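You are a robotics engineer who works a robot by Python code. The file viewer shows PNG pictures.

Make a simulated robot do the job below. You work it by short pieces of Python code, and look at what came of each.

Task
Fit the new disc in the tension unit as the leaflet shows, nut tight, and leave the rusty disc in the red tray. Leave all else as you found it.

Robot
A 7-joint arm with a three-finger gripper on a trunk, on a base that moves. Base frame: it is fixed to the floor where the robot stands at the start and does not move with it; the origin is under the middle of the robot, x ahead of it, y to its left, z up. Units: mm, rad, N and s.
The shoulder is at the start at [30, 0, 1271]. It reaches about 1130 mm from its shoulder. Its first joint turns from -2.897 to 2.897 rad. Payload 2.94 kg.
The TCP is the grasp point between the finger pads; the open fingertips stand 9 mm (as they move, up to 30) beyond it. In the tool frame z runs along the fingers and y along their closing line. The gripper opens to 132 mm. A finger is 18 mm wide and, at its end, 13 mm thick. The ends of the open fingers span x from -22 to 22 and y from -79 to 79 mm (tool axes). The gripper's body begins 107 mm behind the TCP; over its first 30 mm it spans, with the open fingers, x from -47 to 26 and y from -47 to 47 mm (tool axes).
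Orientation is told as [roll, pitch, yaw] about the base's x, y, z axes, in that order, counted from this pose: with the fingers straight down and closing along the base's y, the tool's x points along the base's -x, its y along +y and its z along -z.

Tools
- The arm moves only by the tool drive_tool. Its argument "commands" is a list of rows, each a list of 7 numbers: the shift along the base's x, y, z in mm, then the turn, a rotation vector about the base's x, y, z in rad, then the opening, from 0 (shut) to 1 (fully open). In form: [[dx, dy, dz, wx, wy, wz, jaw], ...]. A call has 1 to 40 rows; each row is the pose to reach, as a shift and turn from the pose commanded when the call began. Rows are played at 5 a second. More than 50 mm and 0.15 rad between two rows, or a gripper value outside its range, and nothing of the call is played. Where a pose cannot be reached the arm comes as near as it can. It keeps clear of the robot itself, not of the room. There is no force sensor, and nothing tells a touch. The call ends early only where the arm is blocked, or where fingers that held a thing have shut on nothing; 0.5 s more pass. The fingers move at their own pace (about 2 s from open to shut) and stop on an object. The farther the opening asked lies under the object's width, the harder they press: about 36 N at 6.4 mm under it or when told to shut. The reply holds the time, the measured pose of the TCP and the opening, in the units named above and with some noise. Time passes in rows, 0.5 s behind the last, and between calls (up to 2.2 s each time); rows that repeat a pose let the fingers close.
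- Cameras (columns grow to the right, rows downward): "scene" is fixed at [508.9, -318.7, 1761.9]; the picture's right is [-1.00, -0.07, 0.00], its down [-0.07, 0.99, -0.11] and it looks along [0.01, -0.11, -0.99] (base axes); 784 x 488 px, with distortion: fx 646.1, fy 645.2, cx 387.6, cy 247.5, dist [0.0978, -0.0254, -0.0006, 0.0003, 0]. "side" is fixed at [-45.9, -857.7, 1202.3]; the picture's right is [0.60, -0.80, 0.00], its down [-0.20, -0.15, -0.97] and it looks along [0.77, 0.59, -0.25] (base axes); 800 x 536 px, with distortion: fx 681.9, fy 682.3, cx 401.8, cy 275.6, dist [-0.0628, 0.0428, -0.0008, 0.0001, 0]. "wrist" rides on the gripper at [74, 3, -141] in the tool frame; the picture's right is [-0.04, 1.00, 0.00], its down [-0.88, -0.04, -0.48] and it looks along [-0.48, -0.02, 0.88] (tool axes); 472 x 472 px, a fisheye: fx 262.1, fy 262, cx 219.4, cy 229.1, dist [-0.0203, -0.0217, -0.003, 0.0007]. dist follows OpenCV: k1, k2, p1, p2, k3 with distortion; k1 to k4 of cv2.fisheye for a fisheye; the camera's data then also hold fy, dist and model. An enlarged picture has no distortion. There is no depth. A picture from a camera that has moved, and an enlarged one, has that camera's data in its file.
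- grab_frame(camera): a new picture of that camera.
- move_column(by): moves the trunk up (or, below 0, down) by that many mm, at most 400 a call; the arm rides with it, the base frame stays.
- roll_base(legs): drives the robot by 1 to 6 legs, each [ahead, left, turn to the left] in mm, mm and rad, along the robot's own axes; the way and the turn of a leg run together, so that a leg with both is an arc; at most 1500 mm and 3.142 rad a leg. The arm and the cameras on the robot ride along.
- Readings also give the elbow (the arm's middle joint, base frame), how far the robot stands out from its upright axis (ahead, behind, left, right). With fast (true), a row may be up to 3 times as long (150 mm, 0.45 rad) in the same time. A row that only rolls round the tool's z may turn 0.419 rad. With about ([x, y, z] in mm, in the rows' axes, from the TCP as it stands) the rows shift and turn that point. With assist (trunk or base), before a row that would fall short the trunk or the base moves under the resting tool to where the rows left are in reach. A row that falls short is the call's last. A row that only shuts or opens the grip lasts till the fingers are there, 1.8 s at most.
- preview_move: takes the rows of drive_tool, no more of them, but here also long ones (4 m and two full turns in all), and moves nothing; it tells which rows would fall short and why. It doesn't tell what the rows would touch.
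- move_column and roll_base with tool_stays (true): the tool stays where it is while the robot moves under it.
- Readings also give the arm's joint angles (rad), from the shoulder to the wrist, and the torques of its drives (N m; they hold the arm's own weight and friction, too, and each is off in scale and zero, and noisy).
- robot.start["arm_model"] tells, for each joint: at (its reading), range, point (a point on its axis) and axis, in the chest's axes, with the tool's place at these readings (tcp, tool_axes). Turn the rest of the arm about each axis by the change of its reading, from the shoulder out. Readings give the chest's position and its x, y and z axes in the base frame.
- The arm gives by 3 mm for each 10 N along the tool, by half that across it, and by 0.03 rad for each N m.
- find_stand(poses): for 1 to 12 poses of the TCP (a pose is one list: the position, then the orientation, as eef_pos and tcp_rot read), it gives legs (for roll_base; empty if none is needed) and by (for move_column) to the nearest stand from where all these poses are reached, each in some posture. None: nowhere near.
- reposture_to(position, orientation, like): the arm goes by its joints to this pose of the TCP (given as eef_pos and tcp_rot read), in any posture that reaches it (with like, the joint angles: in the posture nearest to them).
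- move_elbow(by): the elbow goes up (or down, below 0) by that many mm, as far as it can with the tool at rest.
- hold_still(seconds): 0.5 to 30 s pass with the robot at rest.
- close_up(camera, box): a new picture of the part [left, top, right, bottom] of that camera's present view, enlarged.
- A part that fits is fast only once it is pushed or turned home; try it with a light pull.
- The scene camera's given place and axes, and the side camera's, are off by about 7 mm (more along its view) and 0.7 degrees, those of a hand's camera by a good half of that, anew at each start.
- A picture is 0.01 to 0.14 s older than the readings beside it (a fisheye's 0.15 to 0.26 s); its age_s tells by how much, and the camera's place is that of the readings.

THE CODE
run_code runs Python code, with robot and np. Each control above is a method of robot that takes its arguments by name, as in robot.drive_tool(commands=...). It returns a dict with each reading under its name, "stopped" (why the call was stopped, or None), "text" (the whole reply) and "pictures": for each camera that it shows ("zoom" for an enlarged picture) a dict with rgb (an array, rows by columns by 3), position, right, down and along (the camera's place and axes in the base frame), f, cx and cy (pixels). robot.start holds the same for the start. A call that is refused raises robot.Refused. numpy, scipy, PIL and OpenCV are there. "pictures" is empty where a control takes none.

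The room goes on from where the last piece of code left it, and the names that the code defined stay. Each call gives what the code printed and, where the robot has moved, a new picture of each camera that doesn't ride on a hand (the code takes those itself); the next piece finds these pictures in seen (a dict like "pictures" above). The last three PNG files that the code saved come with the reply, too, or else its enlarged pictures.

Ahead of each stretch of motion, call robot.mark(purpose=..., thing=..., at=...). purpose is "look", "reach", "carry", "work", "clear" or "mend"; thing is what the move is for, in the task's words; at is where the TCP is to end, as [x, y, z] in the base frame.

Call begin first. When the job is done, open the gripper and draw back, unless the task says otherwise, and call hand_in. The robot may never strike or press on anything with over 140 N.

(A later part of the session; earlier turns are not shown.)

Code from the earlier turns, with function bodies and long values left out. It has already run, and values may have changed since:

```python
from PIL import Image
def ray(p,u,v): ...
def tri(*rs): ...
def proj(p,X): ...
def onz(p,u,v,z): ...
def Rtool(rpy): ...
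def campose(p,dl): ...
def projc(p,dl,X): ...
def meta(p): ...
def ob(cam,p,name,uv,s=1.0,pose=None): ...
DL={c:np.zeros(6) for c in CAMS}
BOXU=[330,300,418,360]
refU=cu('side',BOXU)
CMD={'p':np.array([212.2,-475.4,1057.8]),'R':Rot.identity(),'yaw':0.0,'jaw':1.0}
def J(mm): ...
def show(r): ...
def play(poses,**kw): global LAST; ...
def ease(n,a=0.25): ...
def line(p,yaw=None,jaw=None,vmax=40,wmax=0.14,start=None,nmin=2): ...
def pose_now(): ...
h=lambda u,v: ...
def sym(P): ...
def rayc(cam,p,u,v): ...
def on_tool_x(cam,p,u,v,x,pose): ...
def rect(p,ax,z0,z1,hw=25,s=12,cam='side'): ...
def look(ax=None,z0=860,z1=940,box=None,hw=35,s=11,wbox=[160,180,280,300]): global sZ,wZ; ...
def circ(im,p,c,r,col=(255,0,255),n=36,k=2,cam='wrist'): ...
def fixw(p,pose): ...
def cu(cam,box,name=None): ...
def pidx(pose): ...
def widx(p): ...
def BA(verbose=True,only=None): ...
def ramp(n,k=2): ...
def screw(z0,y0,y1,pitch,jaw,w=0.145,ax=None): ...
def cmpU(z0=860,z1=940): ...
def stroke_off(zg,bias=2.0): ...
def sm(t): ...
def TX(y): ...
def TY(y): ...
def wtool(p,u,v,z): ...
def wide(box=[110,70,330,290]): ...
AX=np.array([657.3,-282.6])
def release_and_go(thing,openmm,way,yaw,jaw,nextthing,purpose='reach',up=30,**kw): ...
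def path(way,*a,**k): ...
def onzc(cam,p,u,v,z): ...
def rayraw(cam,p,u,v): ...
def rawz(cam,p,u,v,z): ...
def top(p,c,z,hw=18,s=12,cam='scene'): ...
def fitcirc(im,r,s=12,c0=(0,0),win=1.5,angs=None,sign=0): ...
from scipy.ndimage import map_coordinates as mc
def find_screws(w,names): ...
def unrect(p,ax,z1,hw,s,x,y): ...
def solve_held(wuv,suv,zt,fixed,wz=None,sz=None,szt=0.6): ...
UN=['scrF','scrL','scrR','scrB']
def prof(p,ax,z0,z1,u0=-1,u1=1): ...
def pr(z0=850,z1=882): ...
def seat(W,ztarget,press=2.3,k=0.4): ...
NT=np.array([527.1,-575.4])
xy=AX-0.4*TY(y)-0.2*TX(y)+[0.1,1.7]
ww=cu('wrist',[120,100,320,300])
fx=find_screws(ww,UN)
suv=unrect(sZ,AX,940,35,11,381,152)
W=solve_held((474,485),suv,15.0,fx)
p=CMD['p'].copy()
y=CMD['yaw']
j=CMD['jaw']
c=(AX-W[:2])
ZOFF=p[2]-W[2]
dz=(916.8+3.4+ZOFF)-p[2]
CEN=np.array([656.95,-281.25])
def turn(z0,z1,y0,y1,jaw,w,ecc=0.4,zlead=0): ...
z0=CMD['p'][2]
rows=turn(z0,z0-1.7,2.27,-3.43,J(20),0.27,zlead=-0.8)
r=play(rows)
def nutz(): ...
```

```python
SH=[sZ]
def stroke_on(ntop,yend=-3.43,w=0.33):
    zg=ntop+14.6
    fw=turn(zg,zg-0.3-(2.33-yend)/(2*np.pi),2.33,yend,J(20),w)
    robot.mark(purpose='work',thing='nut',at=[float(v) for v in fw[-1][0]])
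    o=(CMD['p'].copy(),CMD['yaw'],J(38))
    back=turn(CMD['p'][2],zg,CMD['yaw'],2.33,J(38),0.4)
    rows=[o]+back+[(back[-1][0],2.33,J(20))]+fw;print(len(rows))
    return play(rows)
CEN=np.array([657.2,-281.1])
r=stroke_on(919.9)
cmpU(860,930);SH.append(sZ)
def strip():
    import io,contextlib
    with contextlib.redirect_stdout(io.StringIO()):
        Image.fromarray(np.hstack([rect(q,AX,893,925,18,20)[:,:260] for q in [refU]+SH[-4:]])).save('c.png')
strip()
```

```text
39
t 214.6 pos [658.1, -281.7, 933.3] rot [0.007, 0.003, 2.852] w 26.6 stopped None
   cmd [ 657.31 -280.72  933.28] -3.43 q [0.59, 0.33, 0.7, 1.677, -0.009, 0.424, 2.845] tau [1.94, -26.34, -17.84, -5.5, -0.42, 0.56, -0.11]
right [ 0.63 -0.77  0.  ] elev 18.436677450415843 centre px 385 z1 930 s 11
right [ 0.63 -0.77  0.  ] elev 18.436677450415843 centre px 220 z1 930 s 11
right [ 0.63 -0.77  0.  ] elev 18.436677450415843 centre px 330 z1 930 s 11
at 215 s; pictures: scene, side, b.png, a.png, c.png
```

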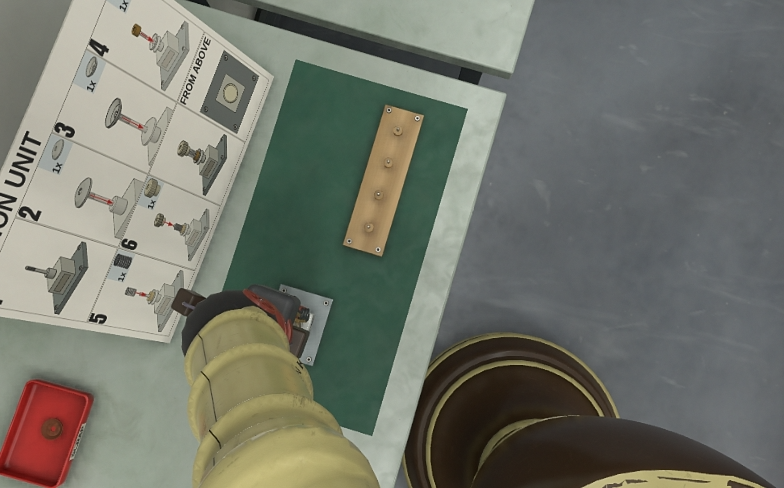

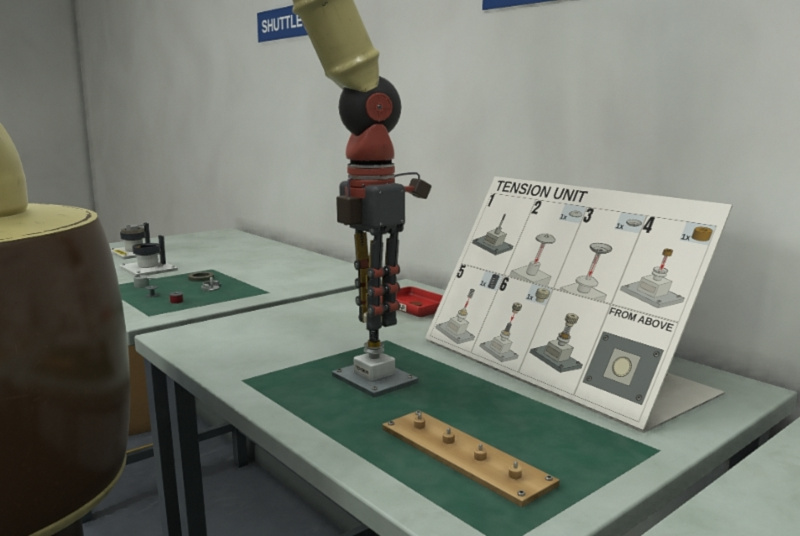

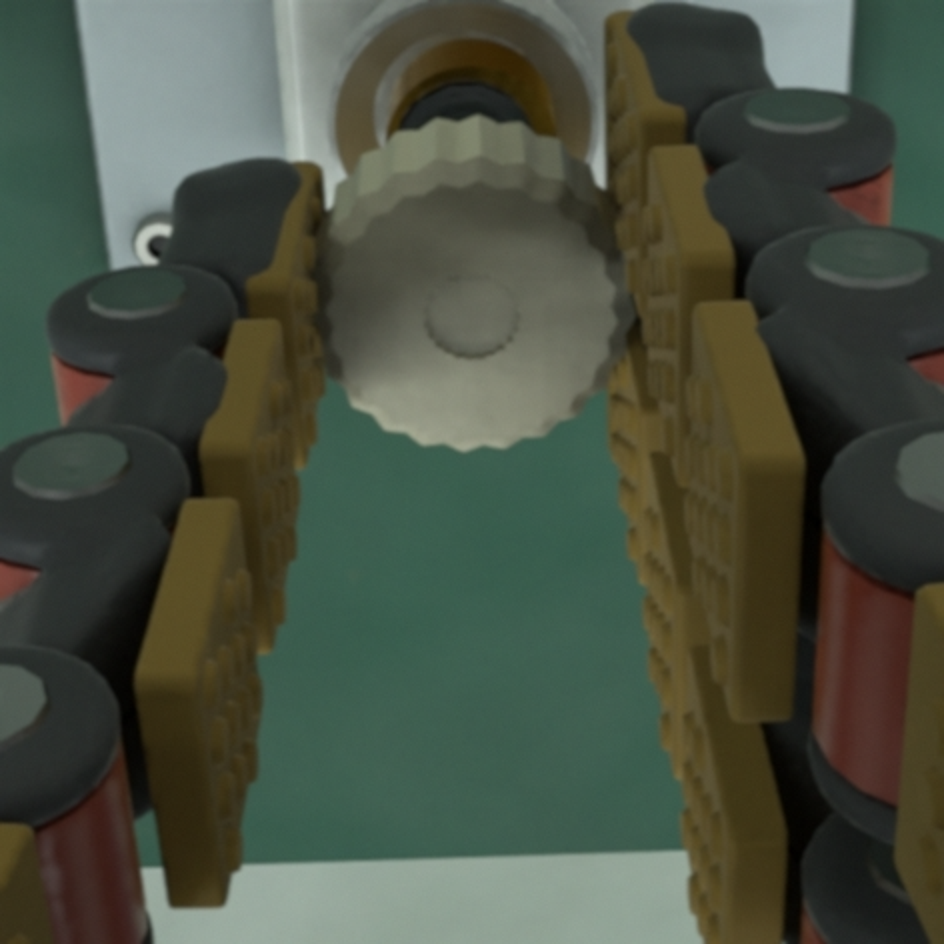

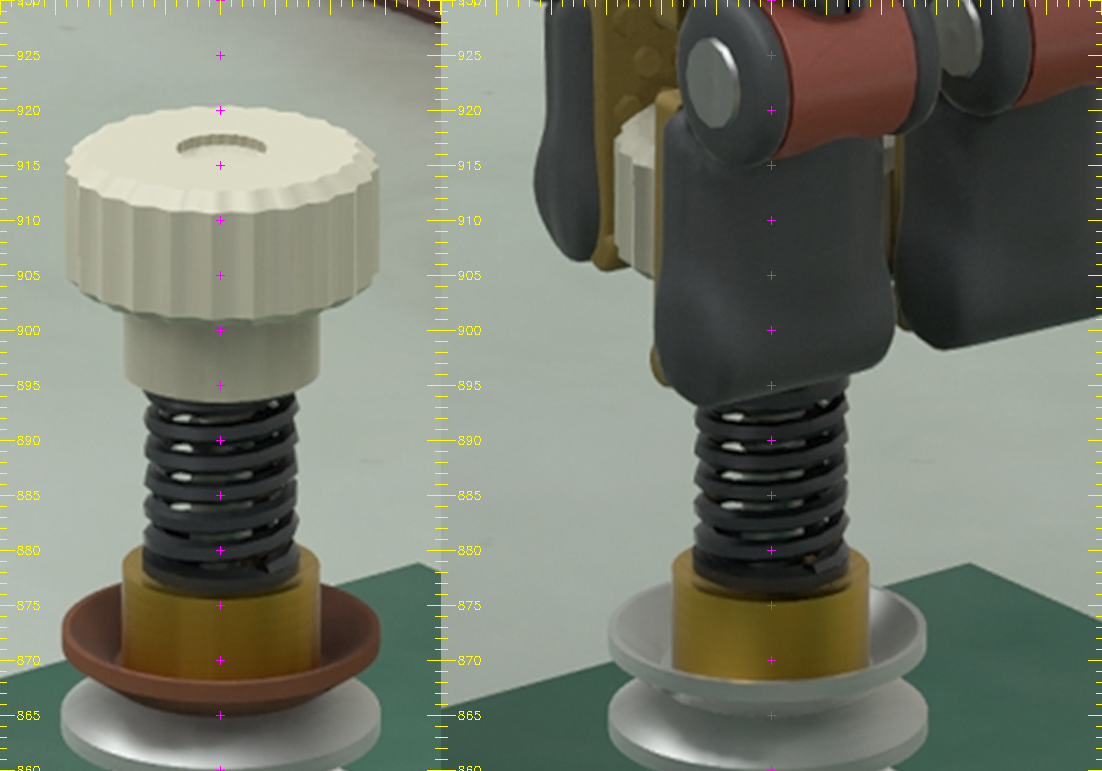

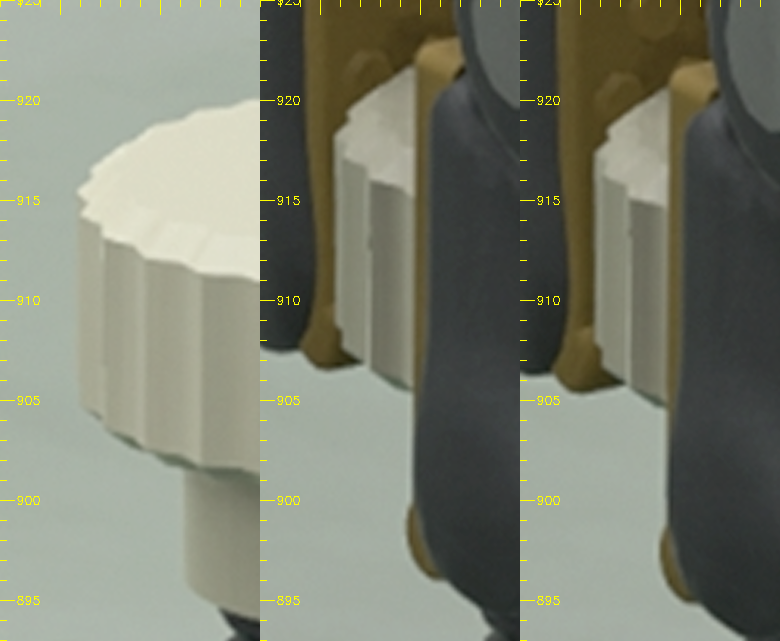

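```python
r=stroke_on(919.0)
look(z0=860,z1=930);SH.append(sZ)
assert r['stopped'] is None and abs(r['joint torques'][6])<0.35
r=stroke_on(918.1)
cmpU(860,930);SH.append(sZ);strip()
```

```text
39
t 224.6 pos [656.3, -281.2, 932.5] rot [0.007, 0.005, 2.852] w 26.6 stopped None
   cmd [ 657.31 -280.72  932.38] -3.43 q [0.588, 0.342, 0.693, 1.681, -0.009, 0.417, 2.847] tau [-0.38, -25.67, -18.62, -7.07, -0.13, 0.01, -0.09]
right [ 0.63 -0.77  0.  ] elev 18.436677450415843 centre px 385 z1 930 s 11
39
t 234.8 pos [655.8, -281.8, 931.0] rot [0.0, 0.002, 2.851] w 27.1 stopped None
   cmd [ 657.31 -280.72  931.48] -3.43 q [0.592, 0.337, 0.705, 1.669, 0.002, 0.426, 2.836] tau [0.43, -24.7, -17.46, -6.28, -0.06, -0.14, -0.03]
right [ 0.63 -0.77  0.  ] elev 18.436677450415843 centre px 385 z1 930 s 11
right [ 0.63 -0.77  0.  ] elev 18.436677450415843 centre px 220 z1 930 s 11
right [ 0.63 -0.77  0.  ] elev 18.436677450415843 centre px 330 z1 930 s 11
at 235 s; pictures: scene, side, b.png, a.png, c.png
```

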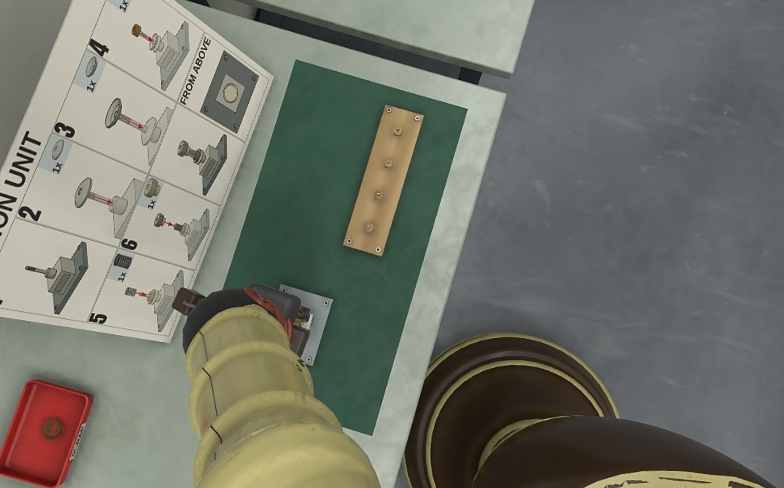

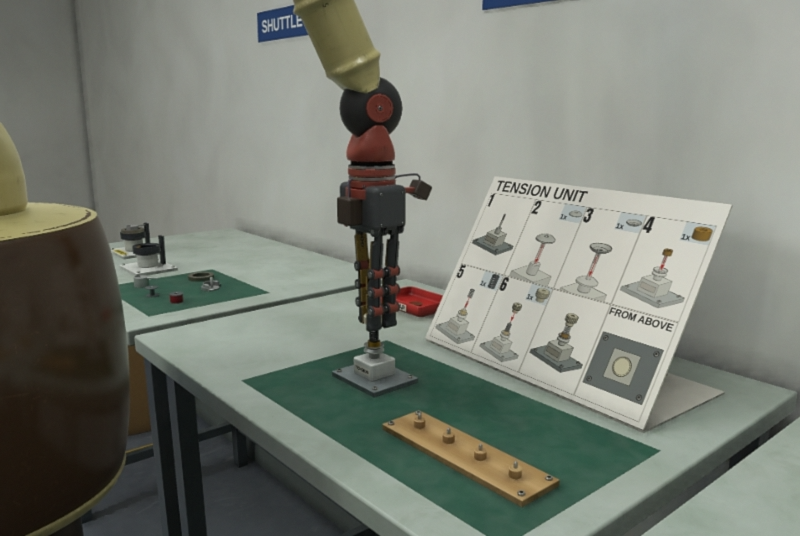

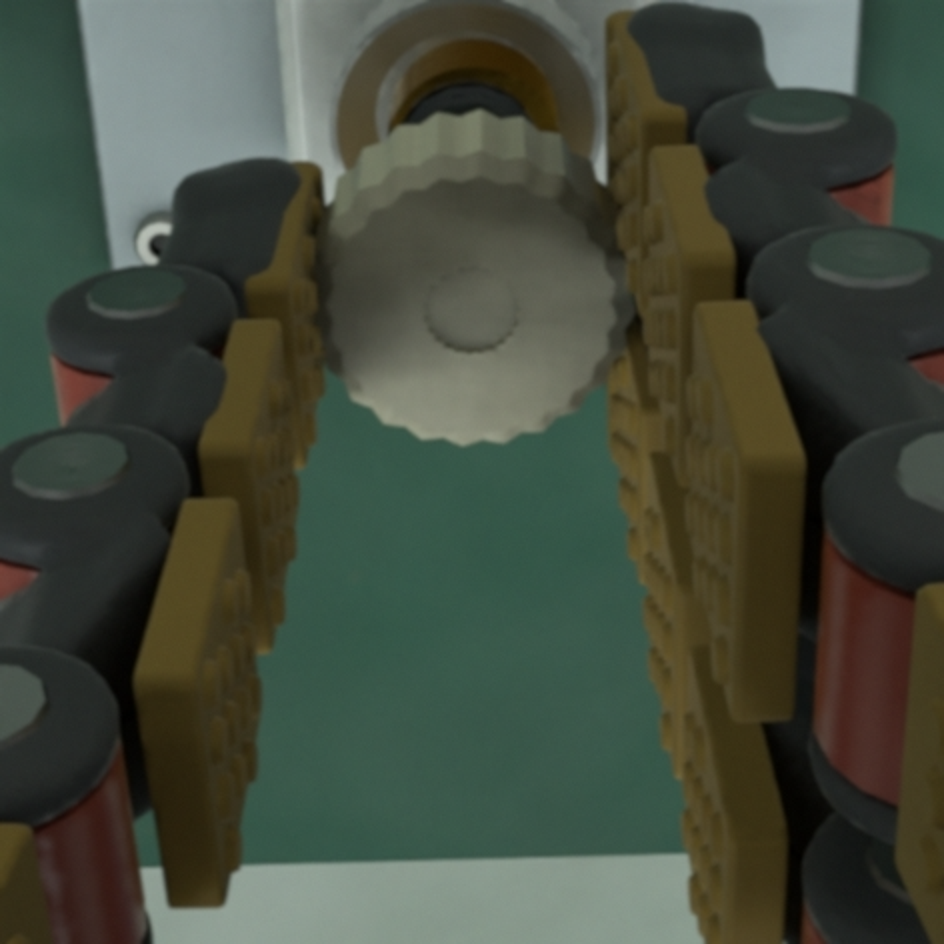

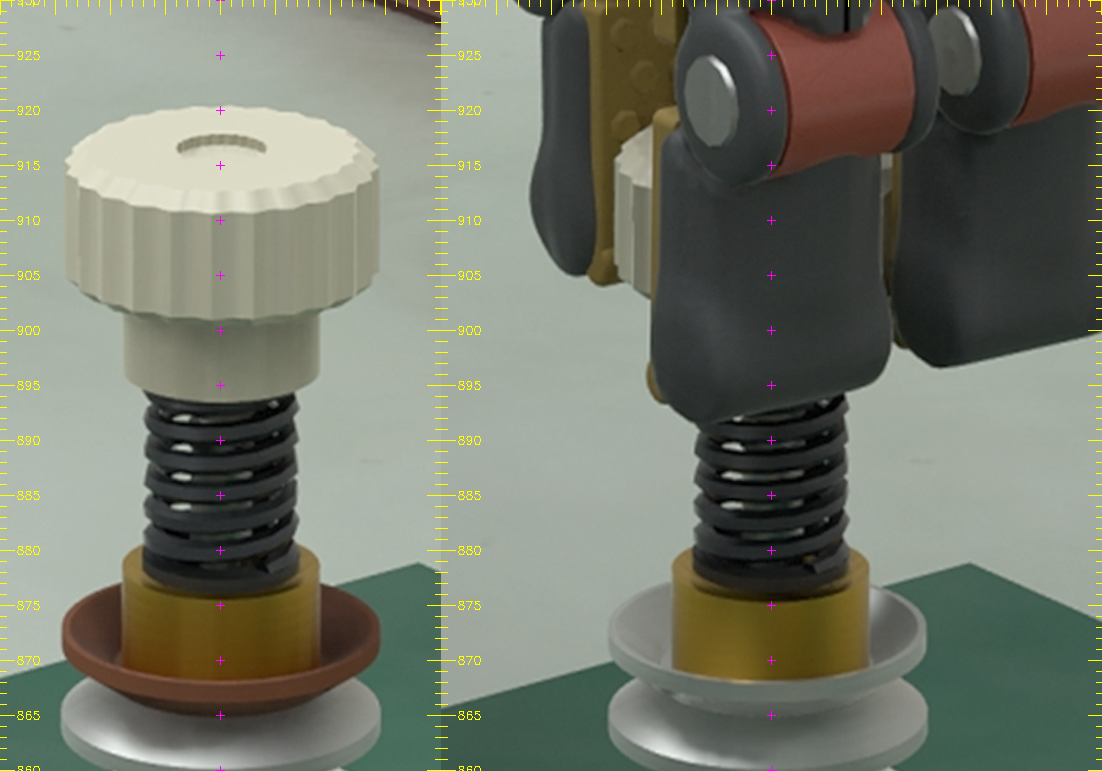

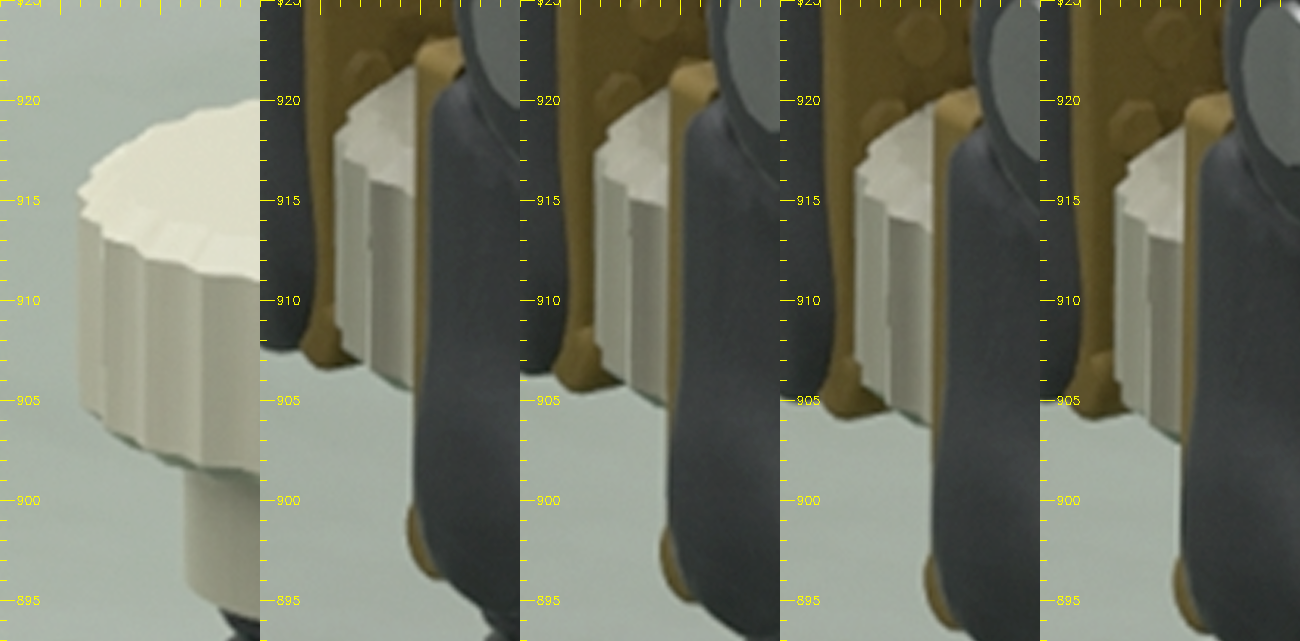

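```python
zg=917.15+14.3;ys=0.1
fw=turn(zg,zg-0.5,ys,-1.75,J(20),0.25)
robot.mark(purpose='work',thing='nut',at=[float(v) for v in fw[-1][0]])
back=turn(CMD['p'][2],zg,CMD['yaw'],ys,J(38),0.4)
r=play([(CMD['p'].copy(),CMD['yaw'],J(38))]+back+[(back[-1][0],ys,J(20))]+fw)
def knurl():
    """phase of the 24 knurls in the wrist picture, rad (mod 0.262)"""
    w=cu('wrist',[185,185,255,255]);P=pose_now();t=np.linspace(-2.4,-3.9,300)
    e=wtool(w,474,482,15.2);X=np.stack([e[0]+13.0*np.cos(t),e[1]+13.0*np.sin(t),np.full(300,15.2)],1)
    uv=projc(w,DL['wrist'],P[0]+X@P[1].T);g=mc(w['rgb'][...,0].astype(float),[uv[:,1],uv[:,0]],order=1)
    z=np.sum((g-g.mean())*np.hanning(300)*np.exp(-24j*t));return round(float(np.angle(z)/24),3),round(abs(z)/75,1),w
KN=[knurl()];print(KN[-1][:2])
def tight(r): 
    lag=(r['tcp_rot'][2]-CMD['yaw']+np.pi)%(2*np.pi)-np.pi
    print('   tau7',r['joint torques'][6],'lag',round(lag,3));return abs(r['joint torques'][6]+0.1)>0.25 or r['stopped']
while not tight(r) and CMD['yaw']>-2.6:
    z=CMD['p'][2];r=play(turn(z,z-0.04,CMD['yaw'],CMD['yaw']-0.25,J(20),0.13));KN.append(knurl());print(KN[-1][:2])
cmpU(860,930)
Image.fromarray(np.hstack([k[2]['rgb'] for k in KN[-3:]])).save('b.png')
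```

```text
t 241.4 pos [656.3, -280.4, 931.0] rot [0.005, 0.005, -1.754] w 27.1 stopped None
   cmd [ 656.81 -281.03  930.95] -1.75 q [0.595, 0.337, 0.707, 1.667, 0.021, 0.426, 1.134] tau [1.55, -25.56, -18.81, -8.3, -0.27, -0.34, 0.04]
(0.0, np.float64(4.4))
   tau7 0.04 lag -0.004
t 242.4 pos [656.6, -280.4, 931.0] rot [0.006, 0.006, -1.997] w 27.1 stopped None
   cmd [ 656.84 -280.93  930.91] -2.0 q [0.595, 0.337, 0.707, 1.669, 0.023, 0.422, 1.377] tau [2.48, -26.03, -19.81, -8.18, -0.17, -0.66, -0.05]
(-0.002, np.float64(6.3))
   tau7 -0.05 lag 0.003
t 243.2 pos [656.8, -280.5, 931.0] rot [0.004, 0.007, -2.247] w 27.1 stopped None
   cmd [ 656.89 -280.85  930.87] -2.25 q [0.595, 0.337, 0.705, 1.67, 0.021, 0.422, 1.628] tau [2.77, -27.67, -18.64, -7.44, -0.62, 0.16, 0.18]
(-0.002, np.float64(4.3))
   tau7 0.18 lag 0.003
right [ 0.63 -0.77  0.  ] elev 18.436677450415843 centre px 385 z1 930 s 11
right [ 0.63 -0.77  0.  ] elev 18.436677450415843 centre px 220 z1 930 s 11
right [ 0.63 -0.77  0.  ] elev 18.436677450415843 centre px 330 z1 930 s 11
at 243 s; pictures: scene, side, a.png, b.png
```

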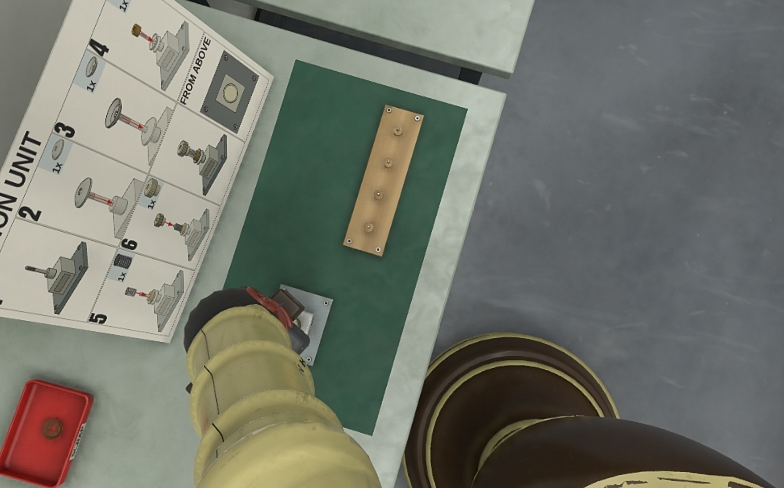

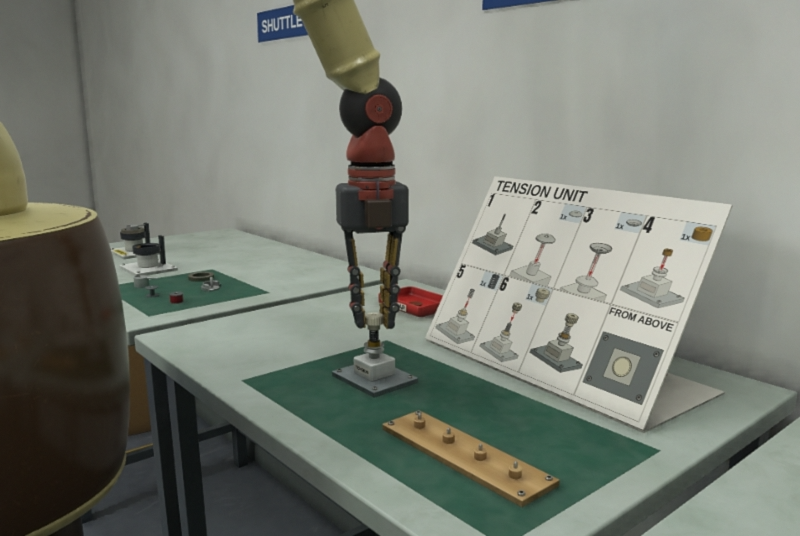

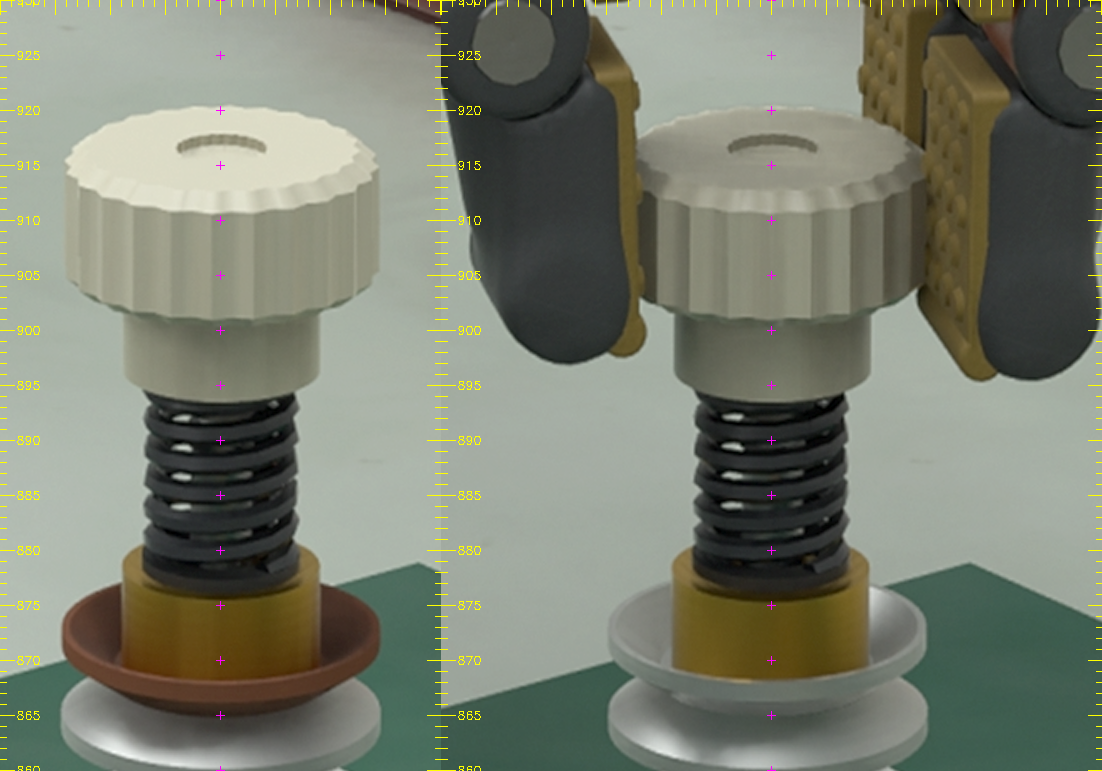

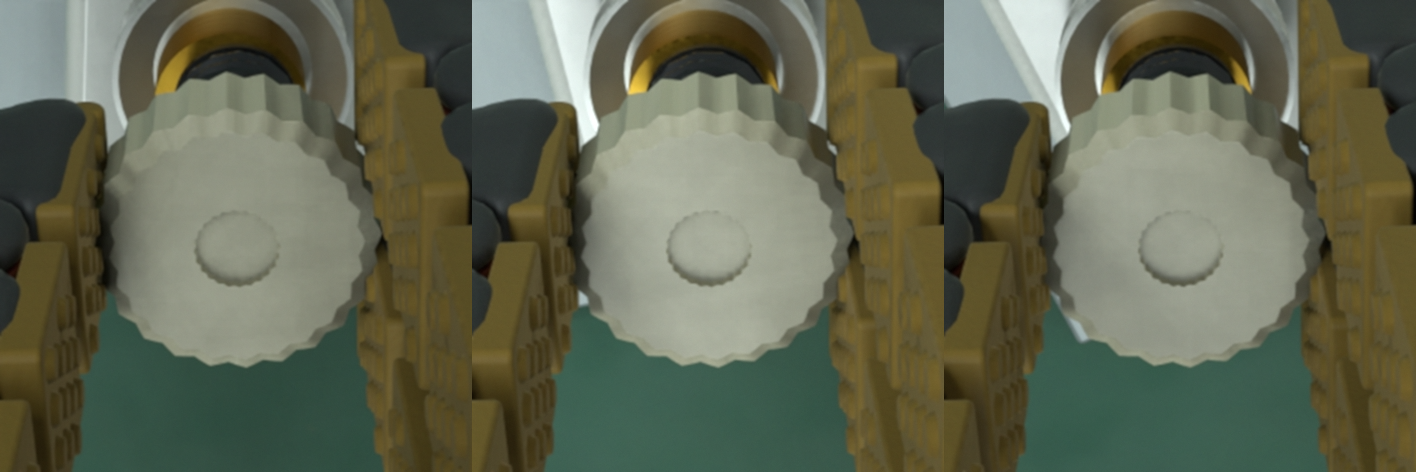

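```python
z=CMD['p'][2];r=play(turn(z,z-0.02,CMD['yaw'],CMD['yaw']-0.1,J(20),0.06));KN.append(knurl());print(KN[-1][:2]);tight(r)
sPrev=sZ
cmpU(860,930)
Image.fromarray(np.hstack([k[2]['rgb'] for k in KN[-2:]])).save('b.png')
Image.fromarray(np.vstack([rect(q,AX,898,914,18,16) for q in(refU,sPrev,sZ)])).save('c.png')
```

```text
t 244.1 pos [658.1, -281.3, 930.7] rot [0.003, 0.009, -2.349] w 27.1 stopped None
   cmd [ 656.92 -280.82  930.85] -2.35 q [0.595, 0.337, 0.705, 1.67, 0.023, 0.421, 1.73] tau [1.99, -25.43, -18.27, -7.04, -0.35, 0.26, 0.07]
(-0.027, np.float64(2.3))
   tau7 0.07 lag 0.001
right [ 0.63 -0.77  0.  ] elev 18.436677450415843 centre px 385 z1 930 s 11
right [ 0.63 -0.77  0.  ] elev 18.436677450415843 centre px 220 z1 930 s 11
right [ 0.63 -0.77  0.  ] elev 18.436677450415843 centre px 330 z1 930 s 11
right [ 0.63 -0.77  0.  ] elev 17.813954626665932 centre px 288 z1 914 s 16
right [ 0.63 -0.77  0.  ] elev 17.813954626665932 centre px 288 z1 914 s 16
right [ 0.63 -0.77  0.  ] elev 17.813954626665932 centre px 288 z1 914 s 16
at 244 s; pictures: scene, side, a.png, b.png, c.png
```

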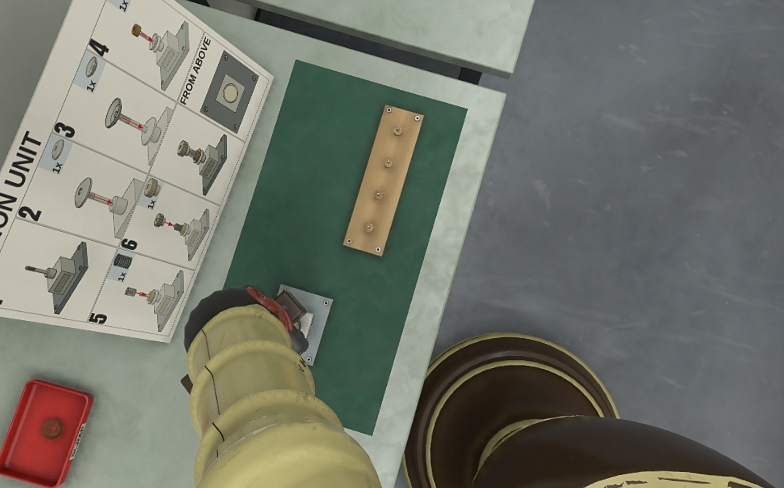

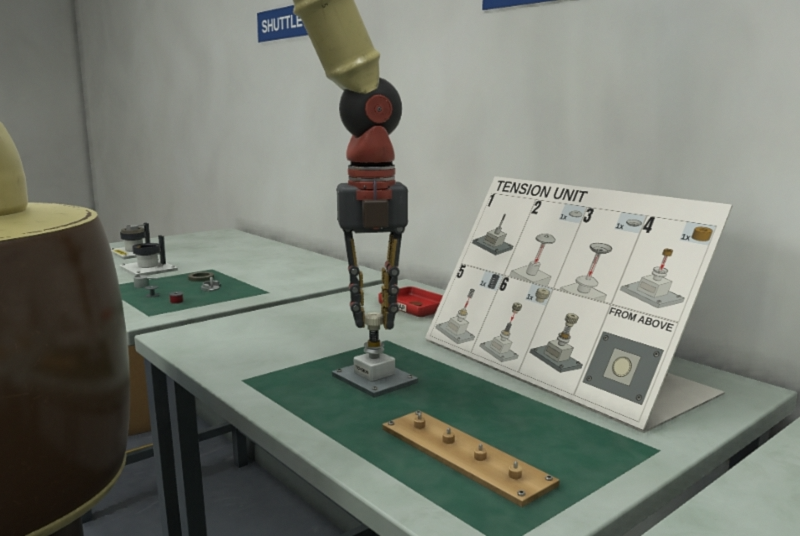

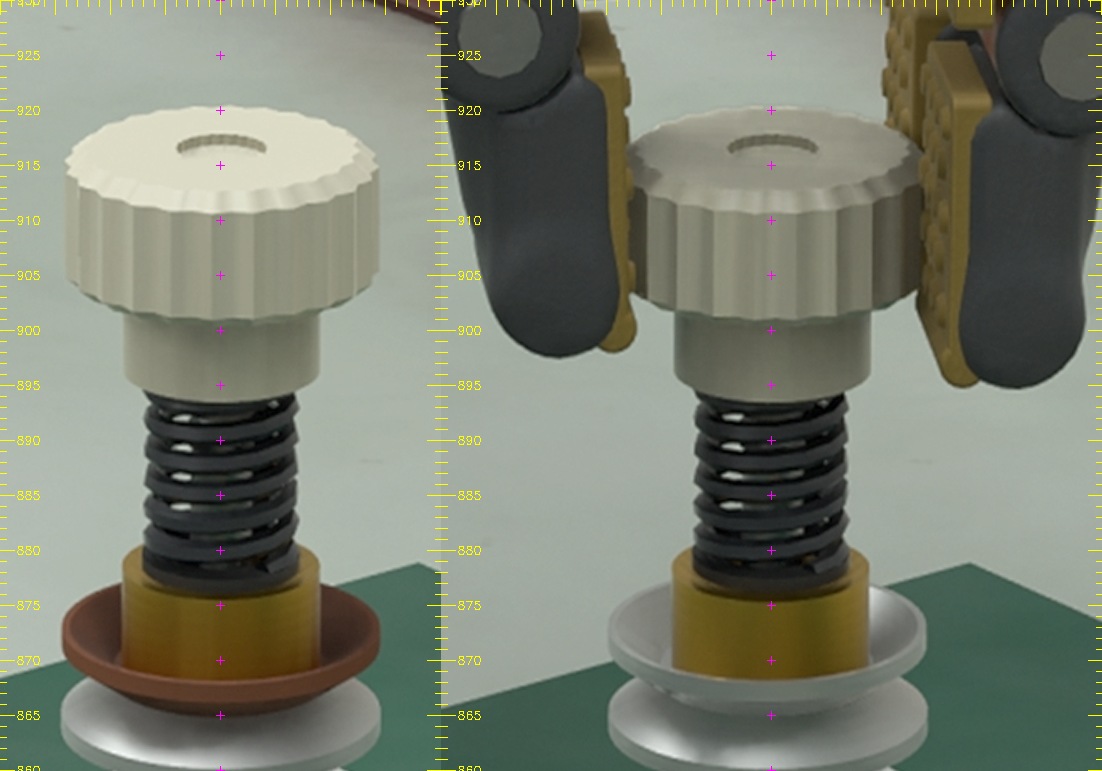

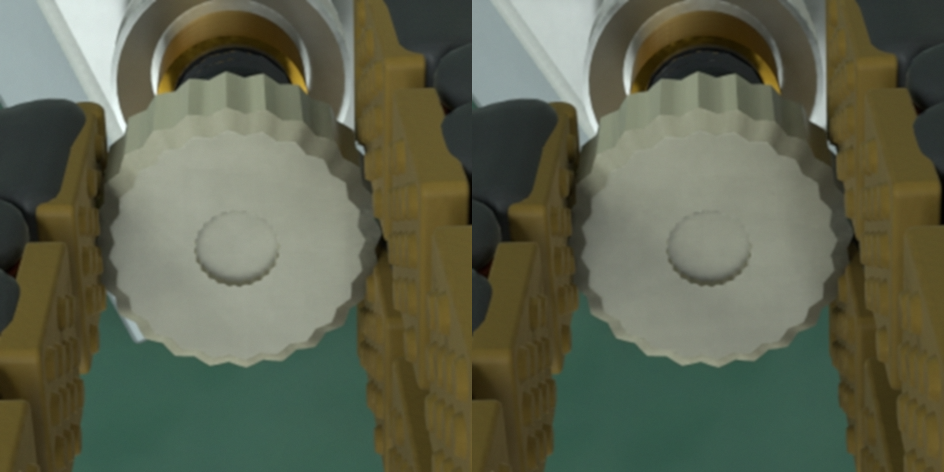

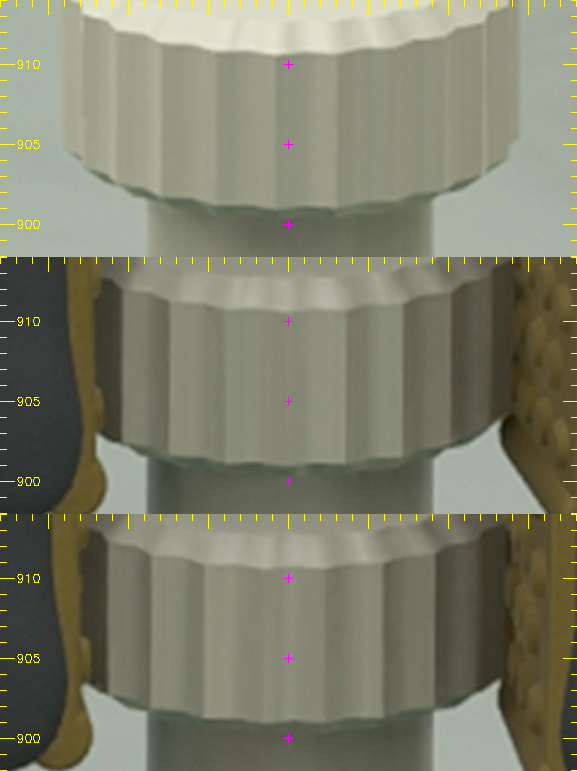

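```python
SS=[sZ]
while CMD['yaw']>-2.9:
    z=CMD['p'][2];r=play(turn(z,z-0.03,CMD['yaw'],CMD['yaw']-0.2,J(20),0.11));KN.append(knurl());print(KN[-1][:2]);tight(r)
    SS.append(cu('side',BOXU))
    if r['stopped'] or r['joint torques'][6]>0.3: break
cmpU(860,930)
Image.fromarray(np.hstack([k[2]['rgb'] for k in KN[-3:]])).save('b.png')
Image.fromarray(np.vstack([rect(q,AX,898,914,18,16) for q in SS])).save('c.png')
```

```text
t 245.0 pos [658.3, -281.4, 930.6] rot [0.003, 0.007, -2.543] w 27.1 stopped None
   cmd [ 656.98 -280.77  930.82] -2.55 q [0.595, 0.337, 0.703, 1.67, 0.017, 0.421, 1.927] tau [3.08, -25.19, -17.34, -7.24, -0.35, -0.19, 0.21]
(-0.022, np.float64(2.1))
   tau7 0.21 lag 0.007
t 245.9 pos [658.4, -281.5, 930.6] rot [0.003, 0.007, -2.743] w 27.1 stopped None
   cmd [ 657.05 -280.73  930.79] -2.75 q [0.593, 0.337, 0.703, 1.67, 0.016, 0.421, 2.133] tau [1.27, -25.83, -17.59, -5.83, -0.09, 0.27, 0.26]
(-0.063, np.float64(2.3))
   tau7 0.26 lag 0.007
t 246.9 pos [658.1, -281.7, 931.0] rot [-0.001, 0.004, -2.943] w 27.1 stopped None
   cmd [ 657.12 -280.71  930.76] -2.95 q [0.593, 0.339, 0.702, 1.669, 0.012, 0.424, 2.335] tau [0.17, -24.25, -17.63, -5.32, 0.09, 0.55, 0.26]
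(0.018, np.float64(4.7))
   tau7 0.26 lag 0.007
right [ 0.63 -0.77  0.  ] elev 18.436677450415843 centre px 385 z1 930 s 11
right [ 0.63 -0.77  0.  ] elev 18.436677450415843 centre px 220 z1 930 s 11
right [ 0.63 -0.77  0.  ] elev 18.436677450415843 centre px 330 z1 930 s 11
right [ 0.63 -0.77  0.  ] elev 17.813954626665932 centre px 288 z1 914 s 16
right [ 0.63 -0.77  0.  ] elev 17.813954626665932 centre px 288 z1 914 s 16
right [ 0.63 -0.77  0.  ] elev 17.813954626665932 centre px 288 z1 914 s 16
right [ 0.63 -0.77  0.  ] elev 17.813954626665932 centre px 288 z1 914 s 16
at 247 s; pictures: scene, side, a.png, b.png, c.png
```

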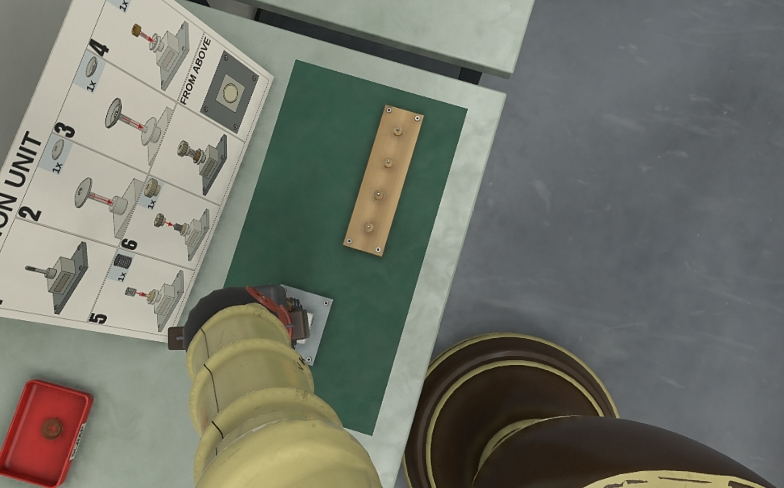

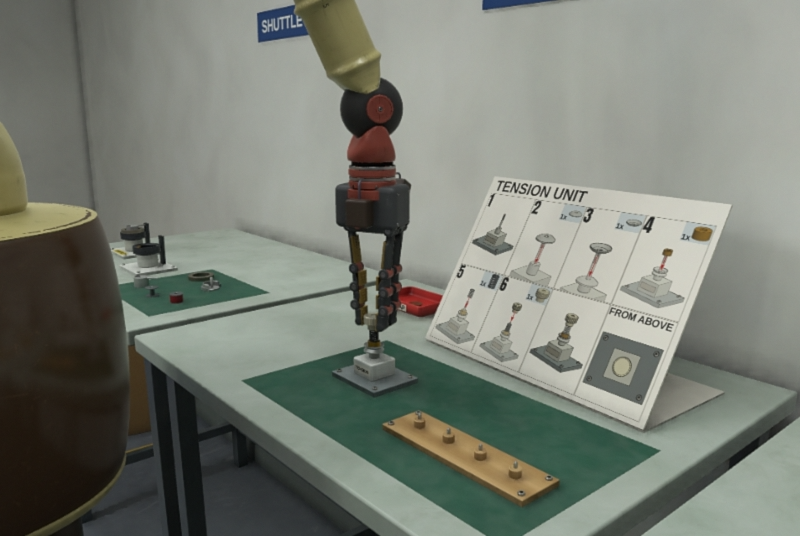

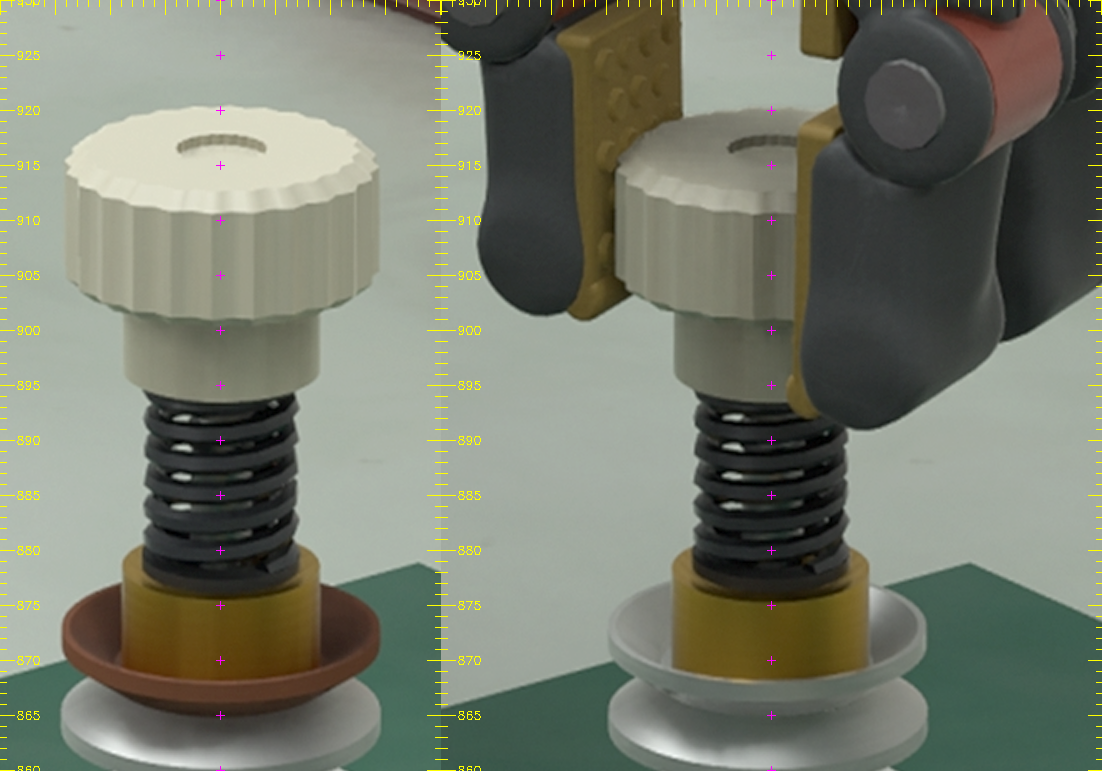

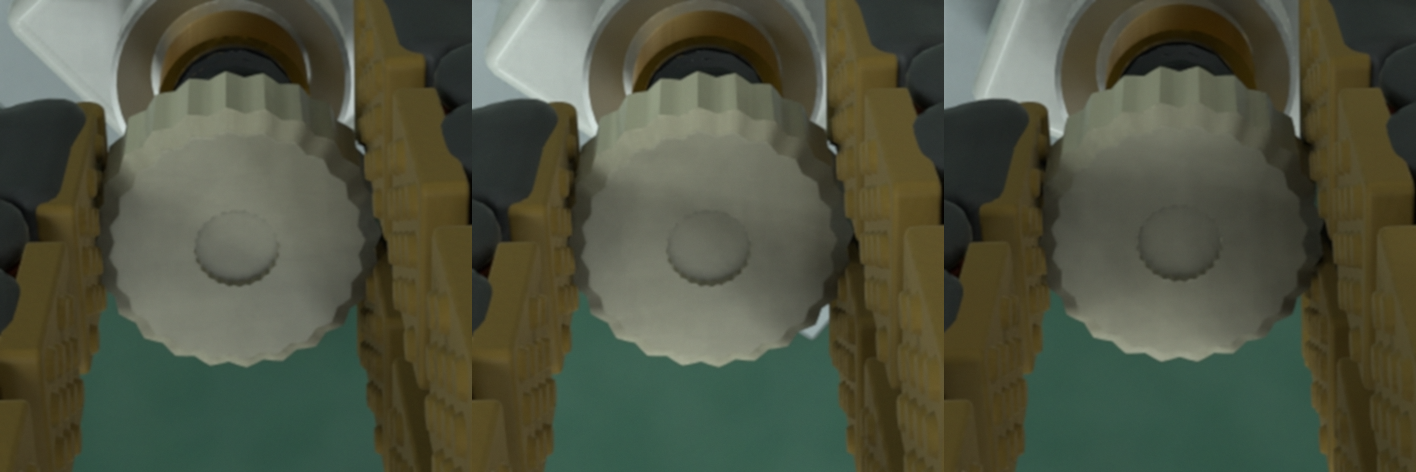

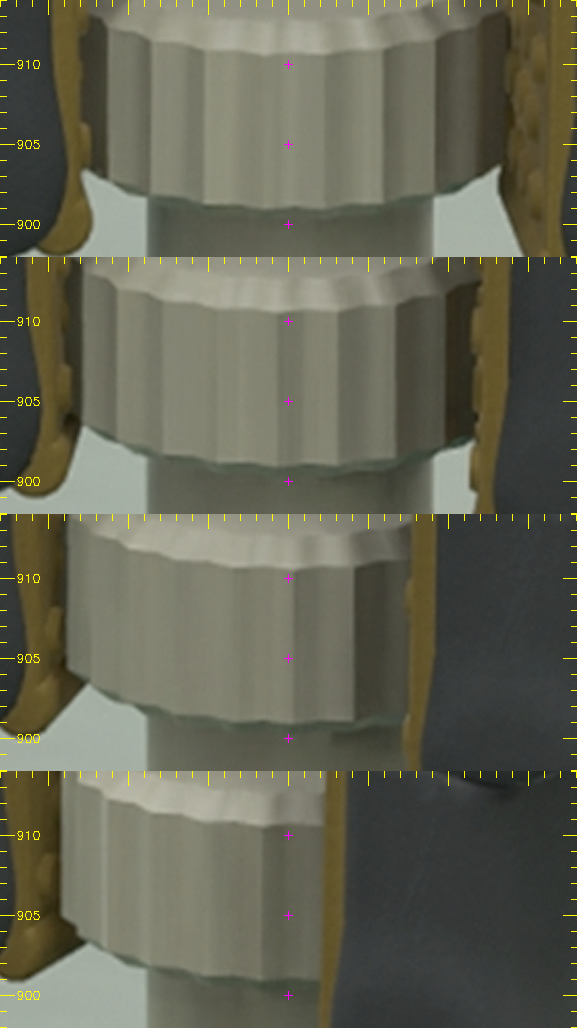

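```python
z=CMD['p'][2];r=play(turn(z,z,CMD['yaw'],CMD['yaw']-0.13,J(12),0.07));KN.append(knurl());tight(r)
SS.append(cu('side',BOXU))
Image.fromarray(np.hstack([k[2]['rgb'] for k in KN[-2:]])).save('b.png')
Image.fromarray(np.vstack([rect(q,AX,898,914,18,16) for q in SS[-3:]])).save('c.png')
```

```text
t 247.8 pos [657.9, -281.7, 930.8] rot [0.001, 0.0, -3.068] w 26.9 stopped None
   cmd [ 657.18 -280.7   930.76] -3.08 q [0.59, 0.34, 0.702, 1.669, 0.002, 0.428, 2.471] tau [0.22, -27.43, -19.0, -7.14, 0.21, 0.04, 0.22]
   tau7 0.22 lag 0.012
right [ 0.63 -0.77  0.  ] elev 17.813954626665932 centre px 288 z1 914 s 16
right [ 0.63 -0.77  0.  ] elev 17.813954626665932 centre px 288 z1 914 s 16
right [ 0.63 -0.77  0.  ] elev 17.813954626665932 centre px 288 z1 914 s 16
at 248 s; pictures: scene, side, b.png, c.png
```

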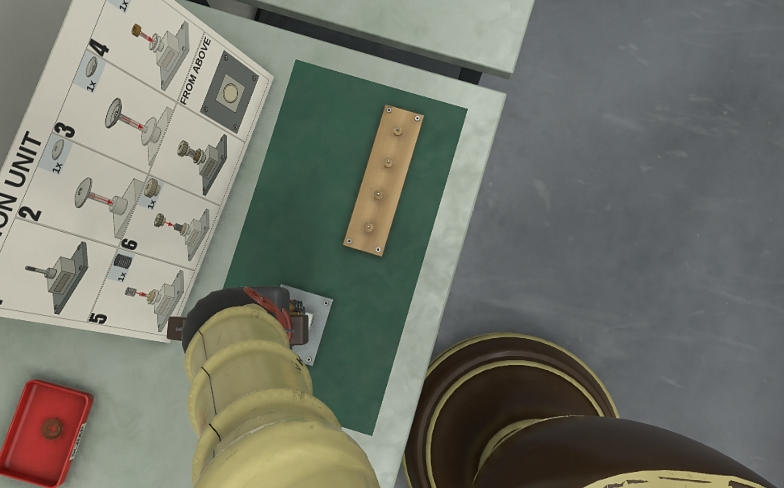

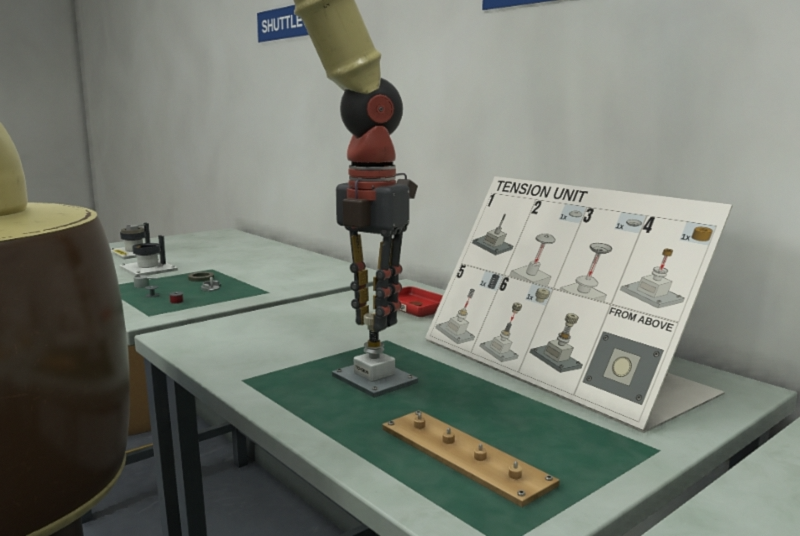

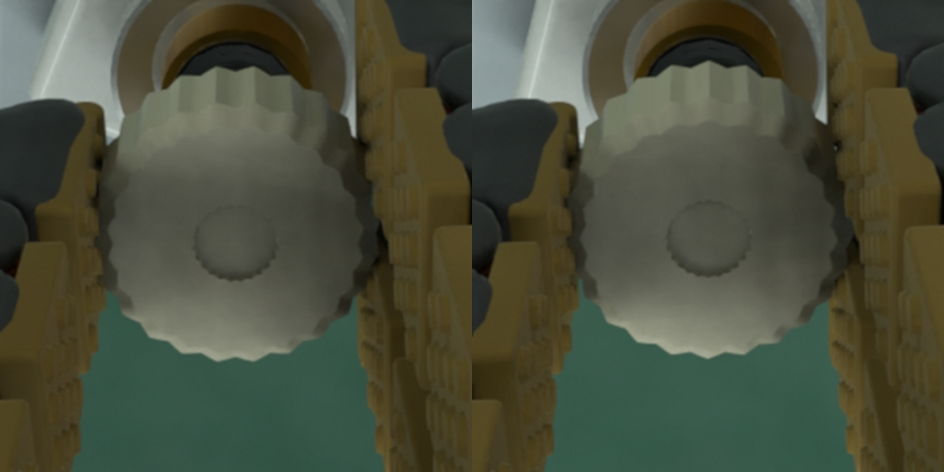

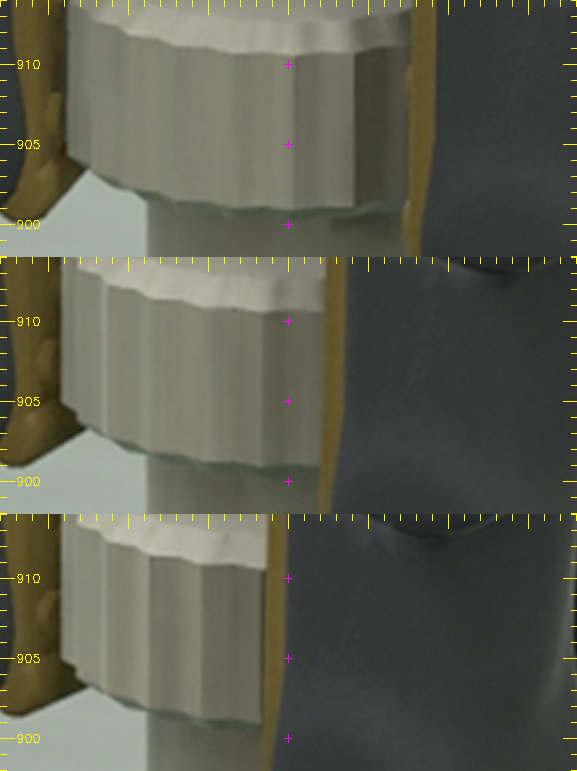

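```python
tgt=[520,-300,1050]
robot.mark(purpose='clear',thing='nut',at=tgt)
st=(CMD['p'].copy(),CMD['yaw'],J(44))
r=play([st]+path([[*CMD['p'][:2],1010],tgt],None,1.0,rad=[45],start=st,jspan=(15,5)))
q=cu('side',BOXU);Image.fromarray(np.hstack([rect(refU,AX,848,925,20,11),rect(q,AX,848,925,20,11)])).save('a.png')
print([(float(a),float(b)) for a,b in prof(refU,AX,890,925) if b>5]);print([(float(a),float(b)) for a,b in prof(q,AX,890,925) if b>5])
cu('scene',[0,270,350,488],'b.png');cu('side',[320,270,600,510],'c.png');
```

```text
t 251.8 pos [520.7, -302.6, 1048.9] rot [0.004, 0.0, -3.077] w 131.8 stopped None
   cmd [ 520. -300. 1050.] -3.08 q [0.819, -0.03, 0.656, 1.97, -0.005, 0.536, 2.258] tau [-0.56, -19.27, -17.38, -8.2, -0.21, 0.01, 0.03]
right [ 0.63 -0.77  0.  ] elev 18.914808987625065 centre px 220 z1 925 s 11
right [ 0.63 -0.77  0.  ] elev 18.914808987625065 centre px 220 z1 925 s 11
[(920.35, 11.0), (917.8, 21.3), (916.85, 17.3), (910.7, 17.0), (901.05, 11.2), (893.45, 27.2), (893.1, 5.1), (892.2, 6.3), (891.6, 12.3), (891.2, 10.8), (890.1, 5.2)]
[(920.35, 12.2), (917.75, 20.4), (916.8, 20.1), (910.65, 17.6), (901.0, 12.5), (893.4, 27.4), (892.3, 5.9), (891.75, 9.9), (891.3, 10.0), (890.15, 7.2)]
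at 252 s; pictures: scene, side, a.png, b.png, c.png
```

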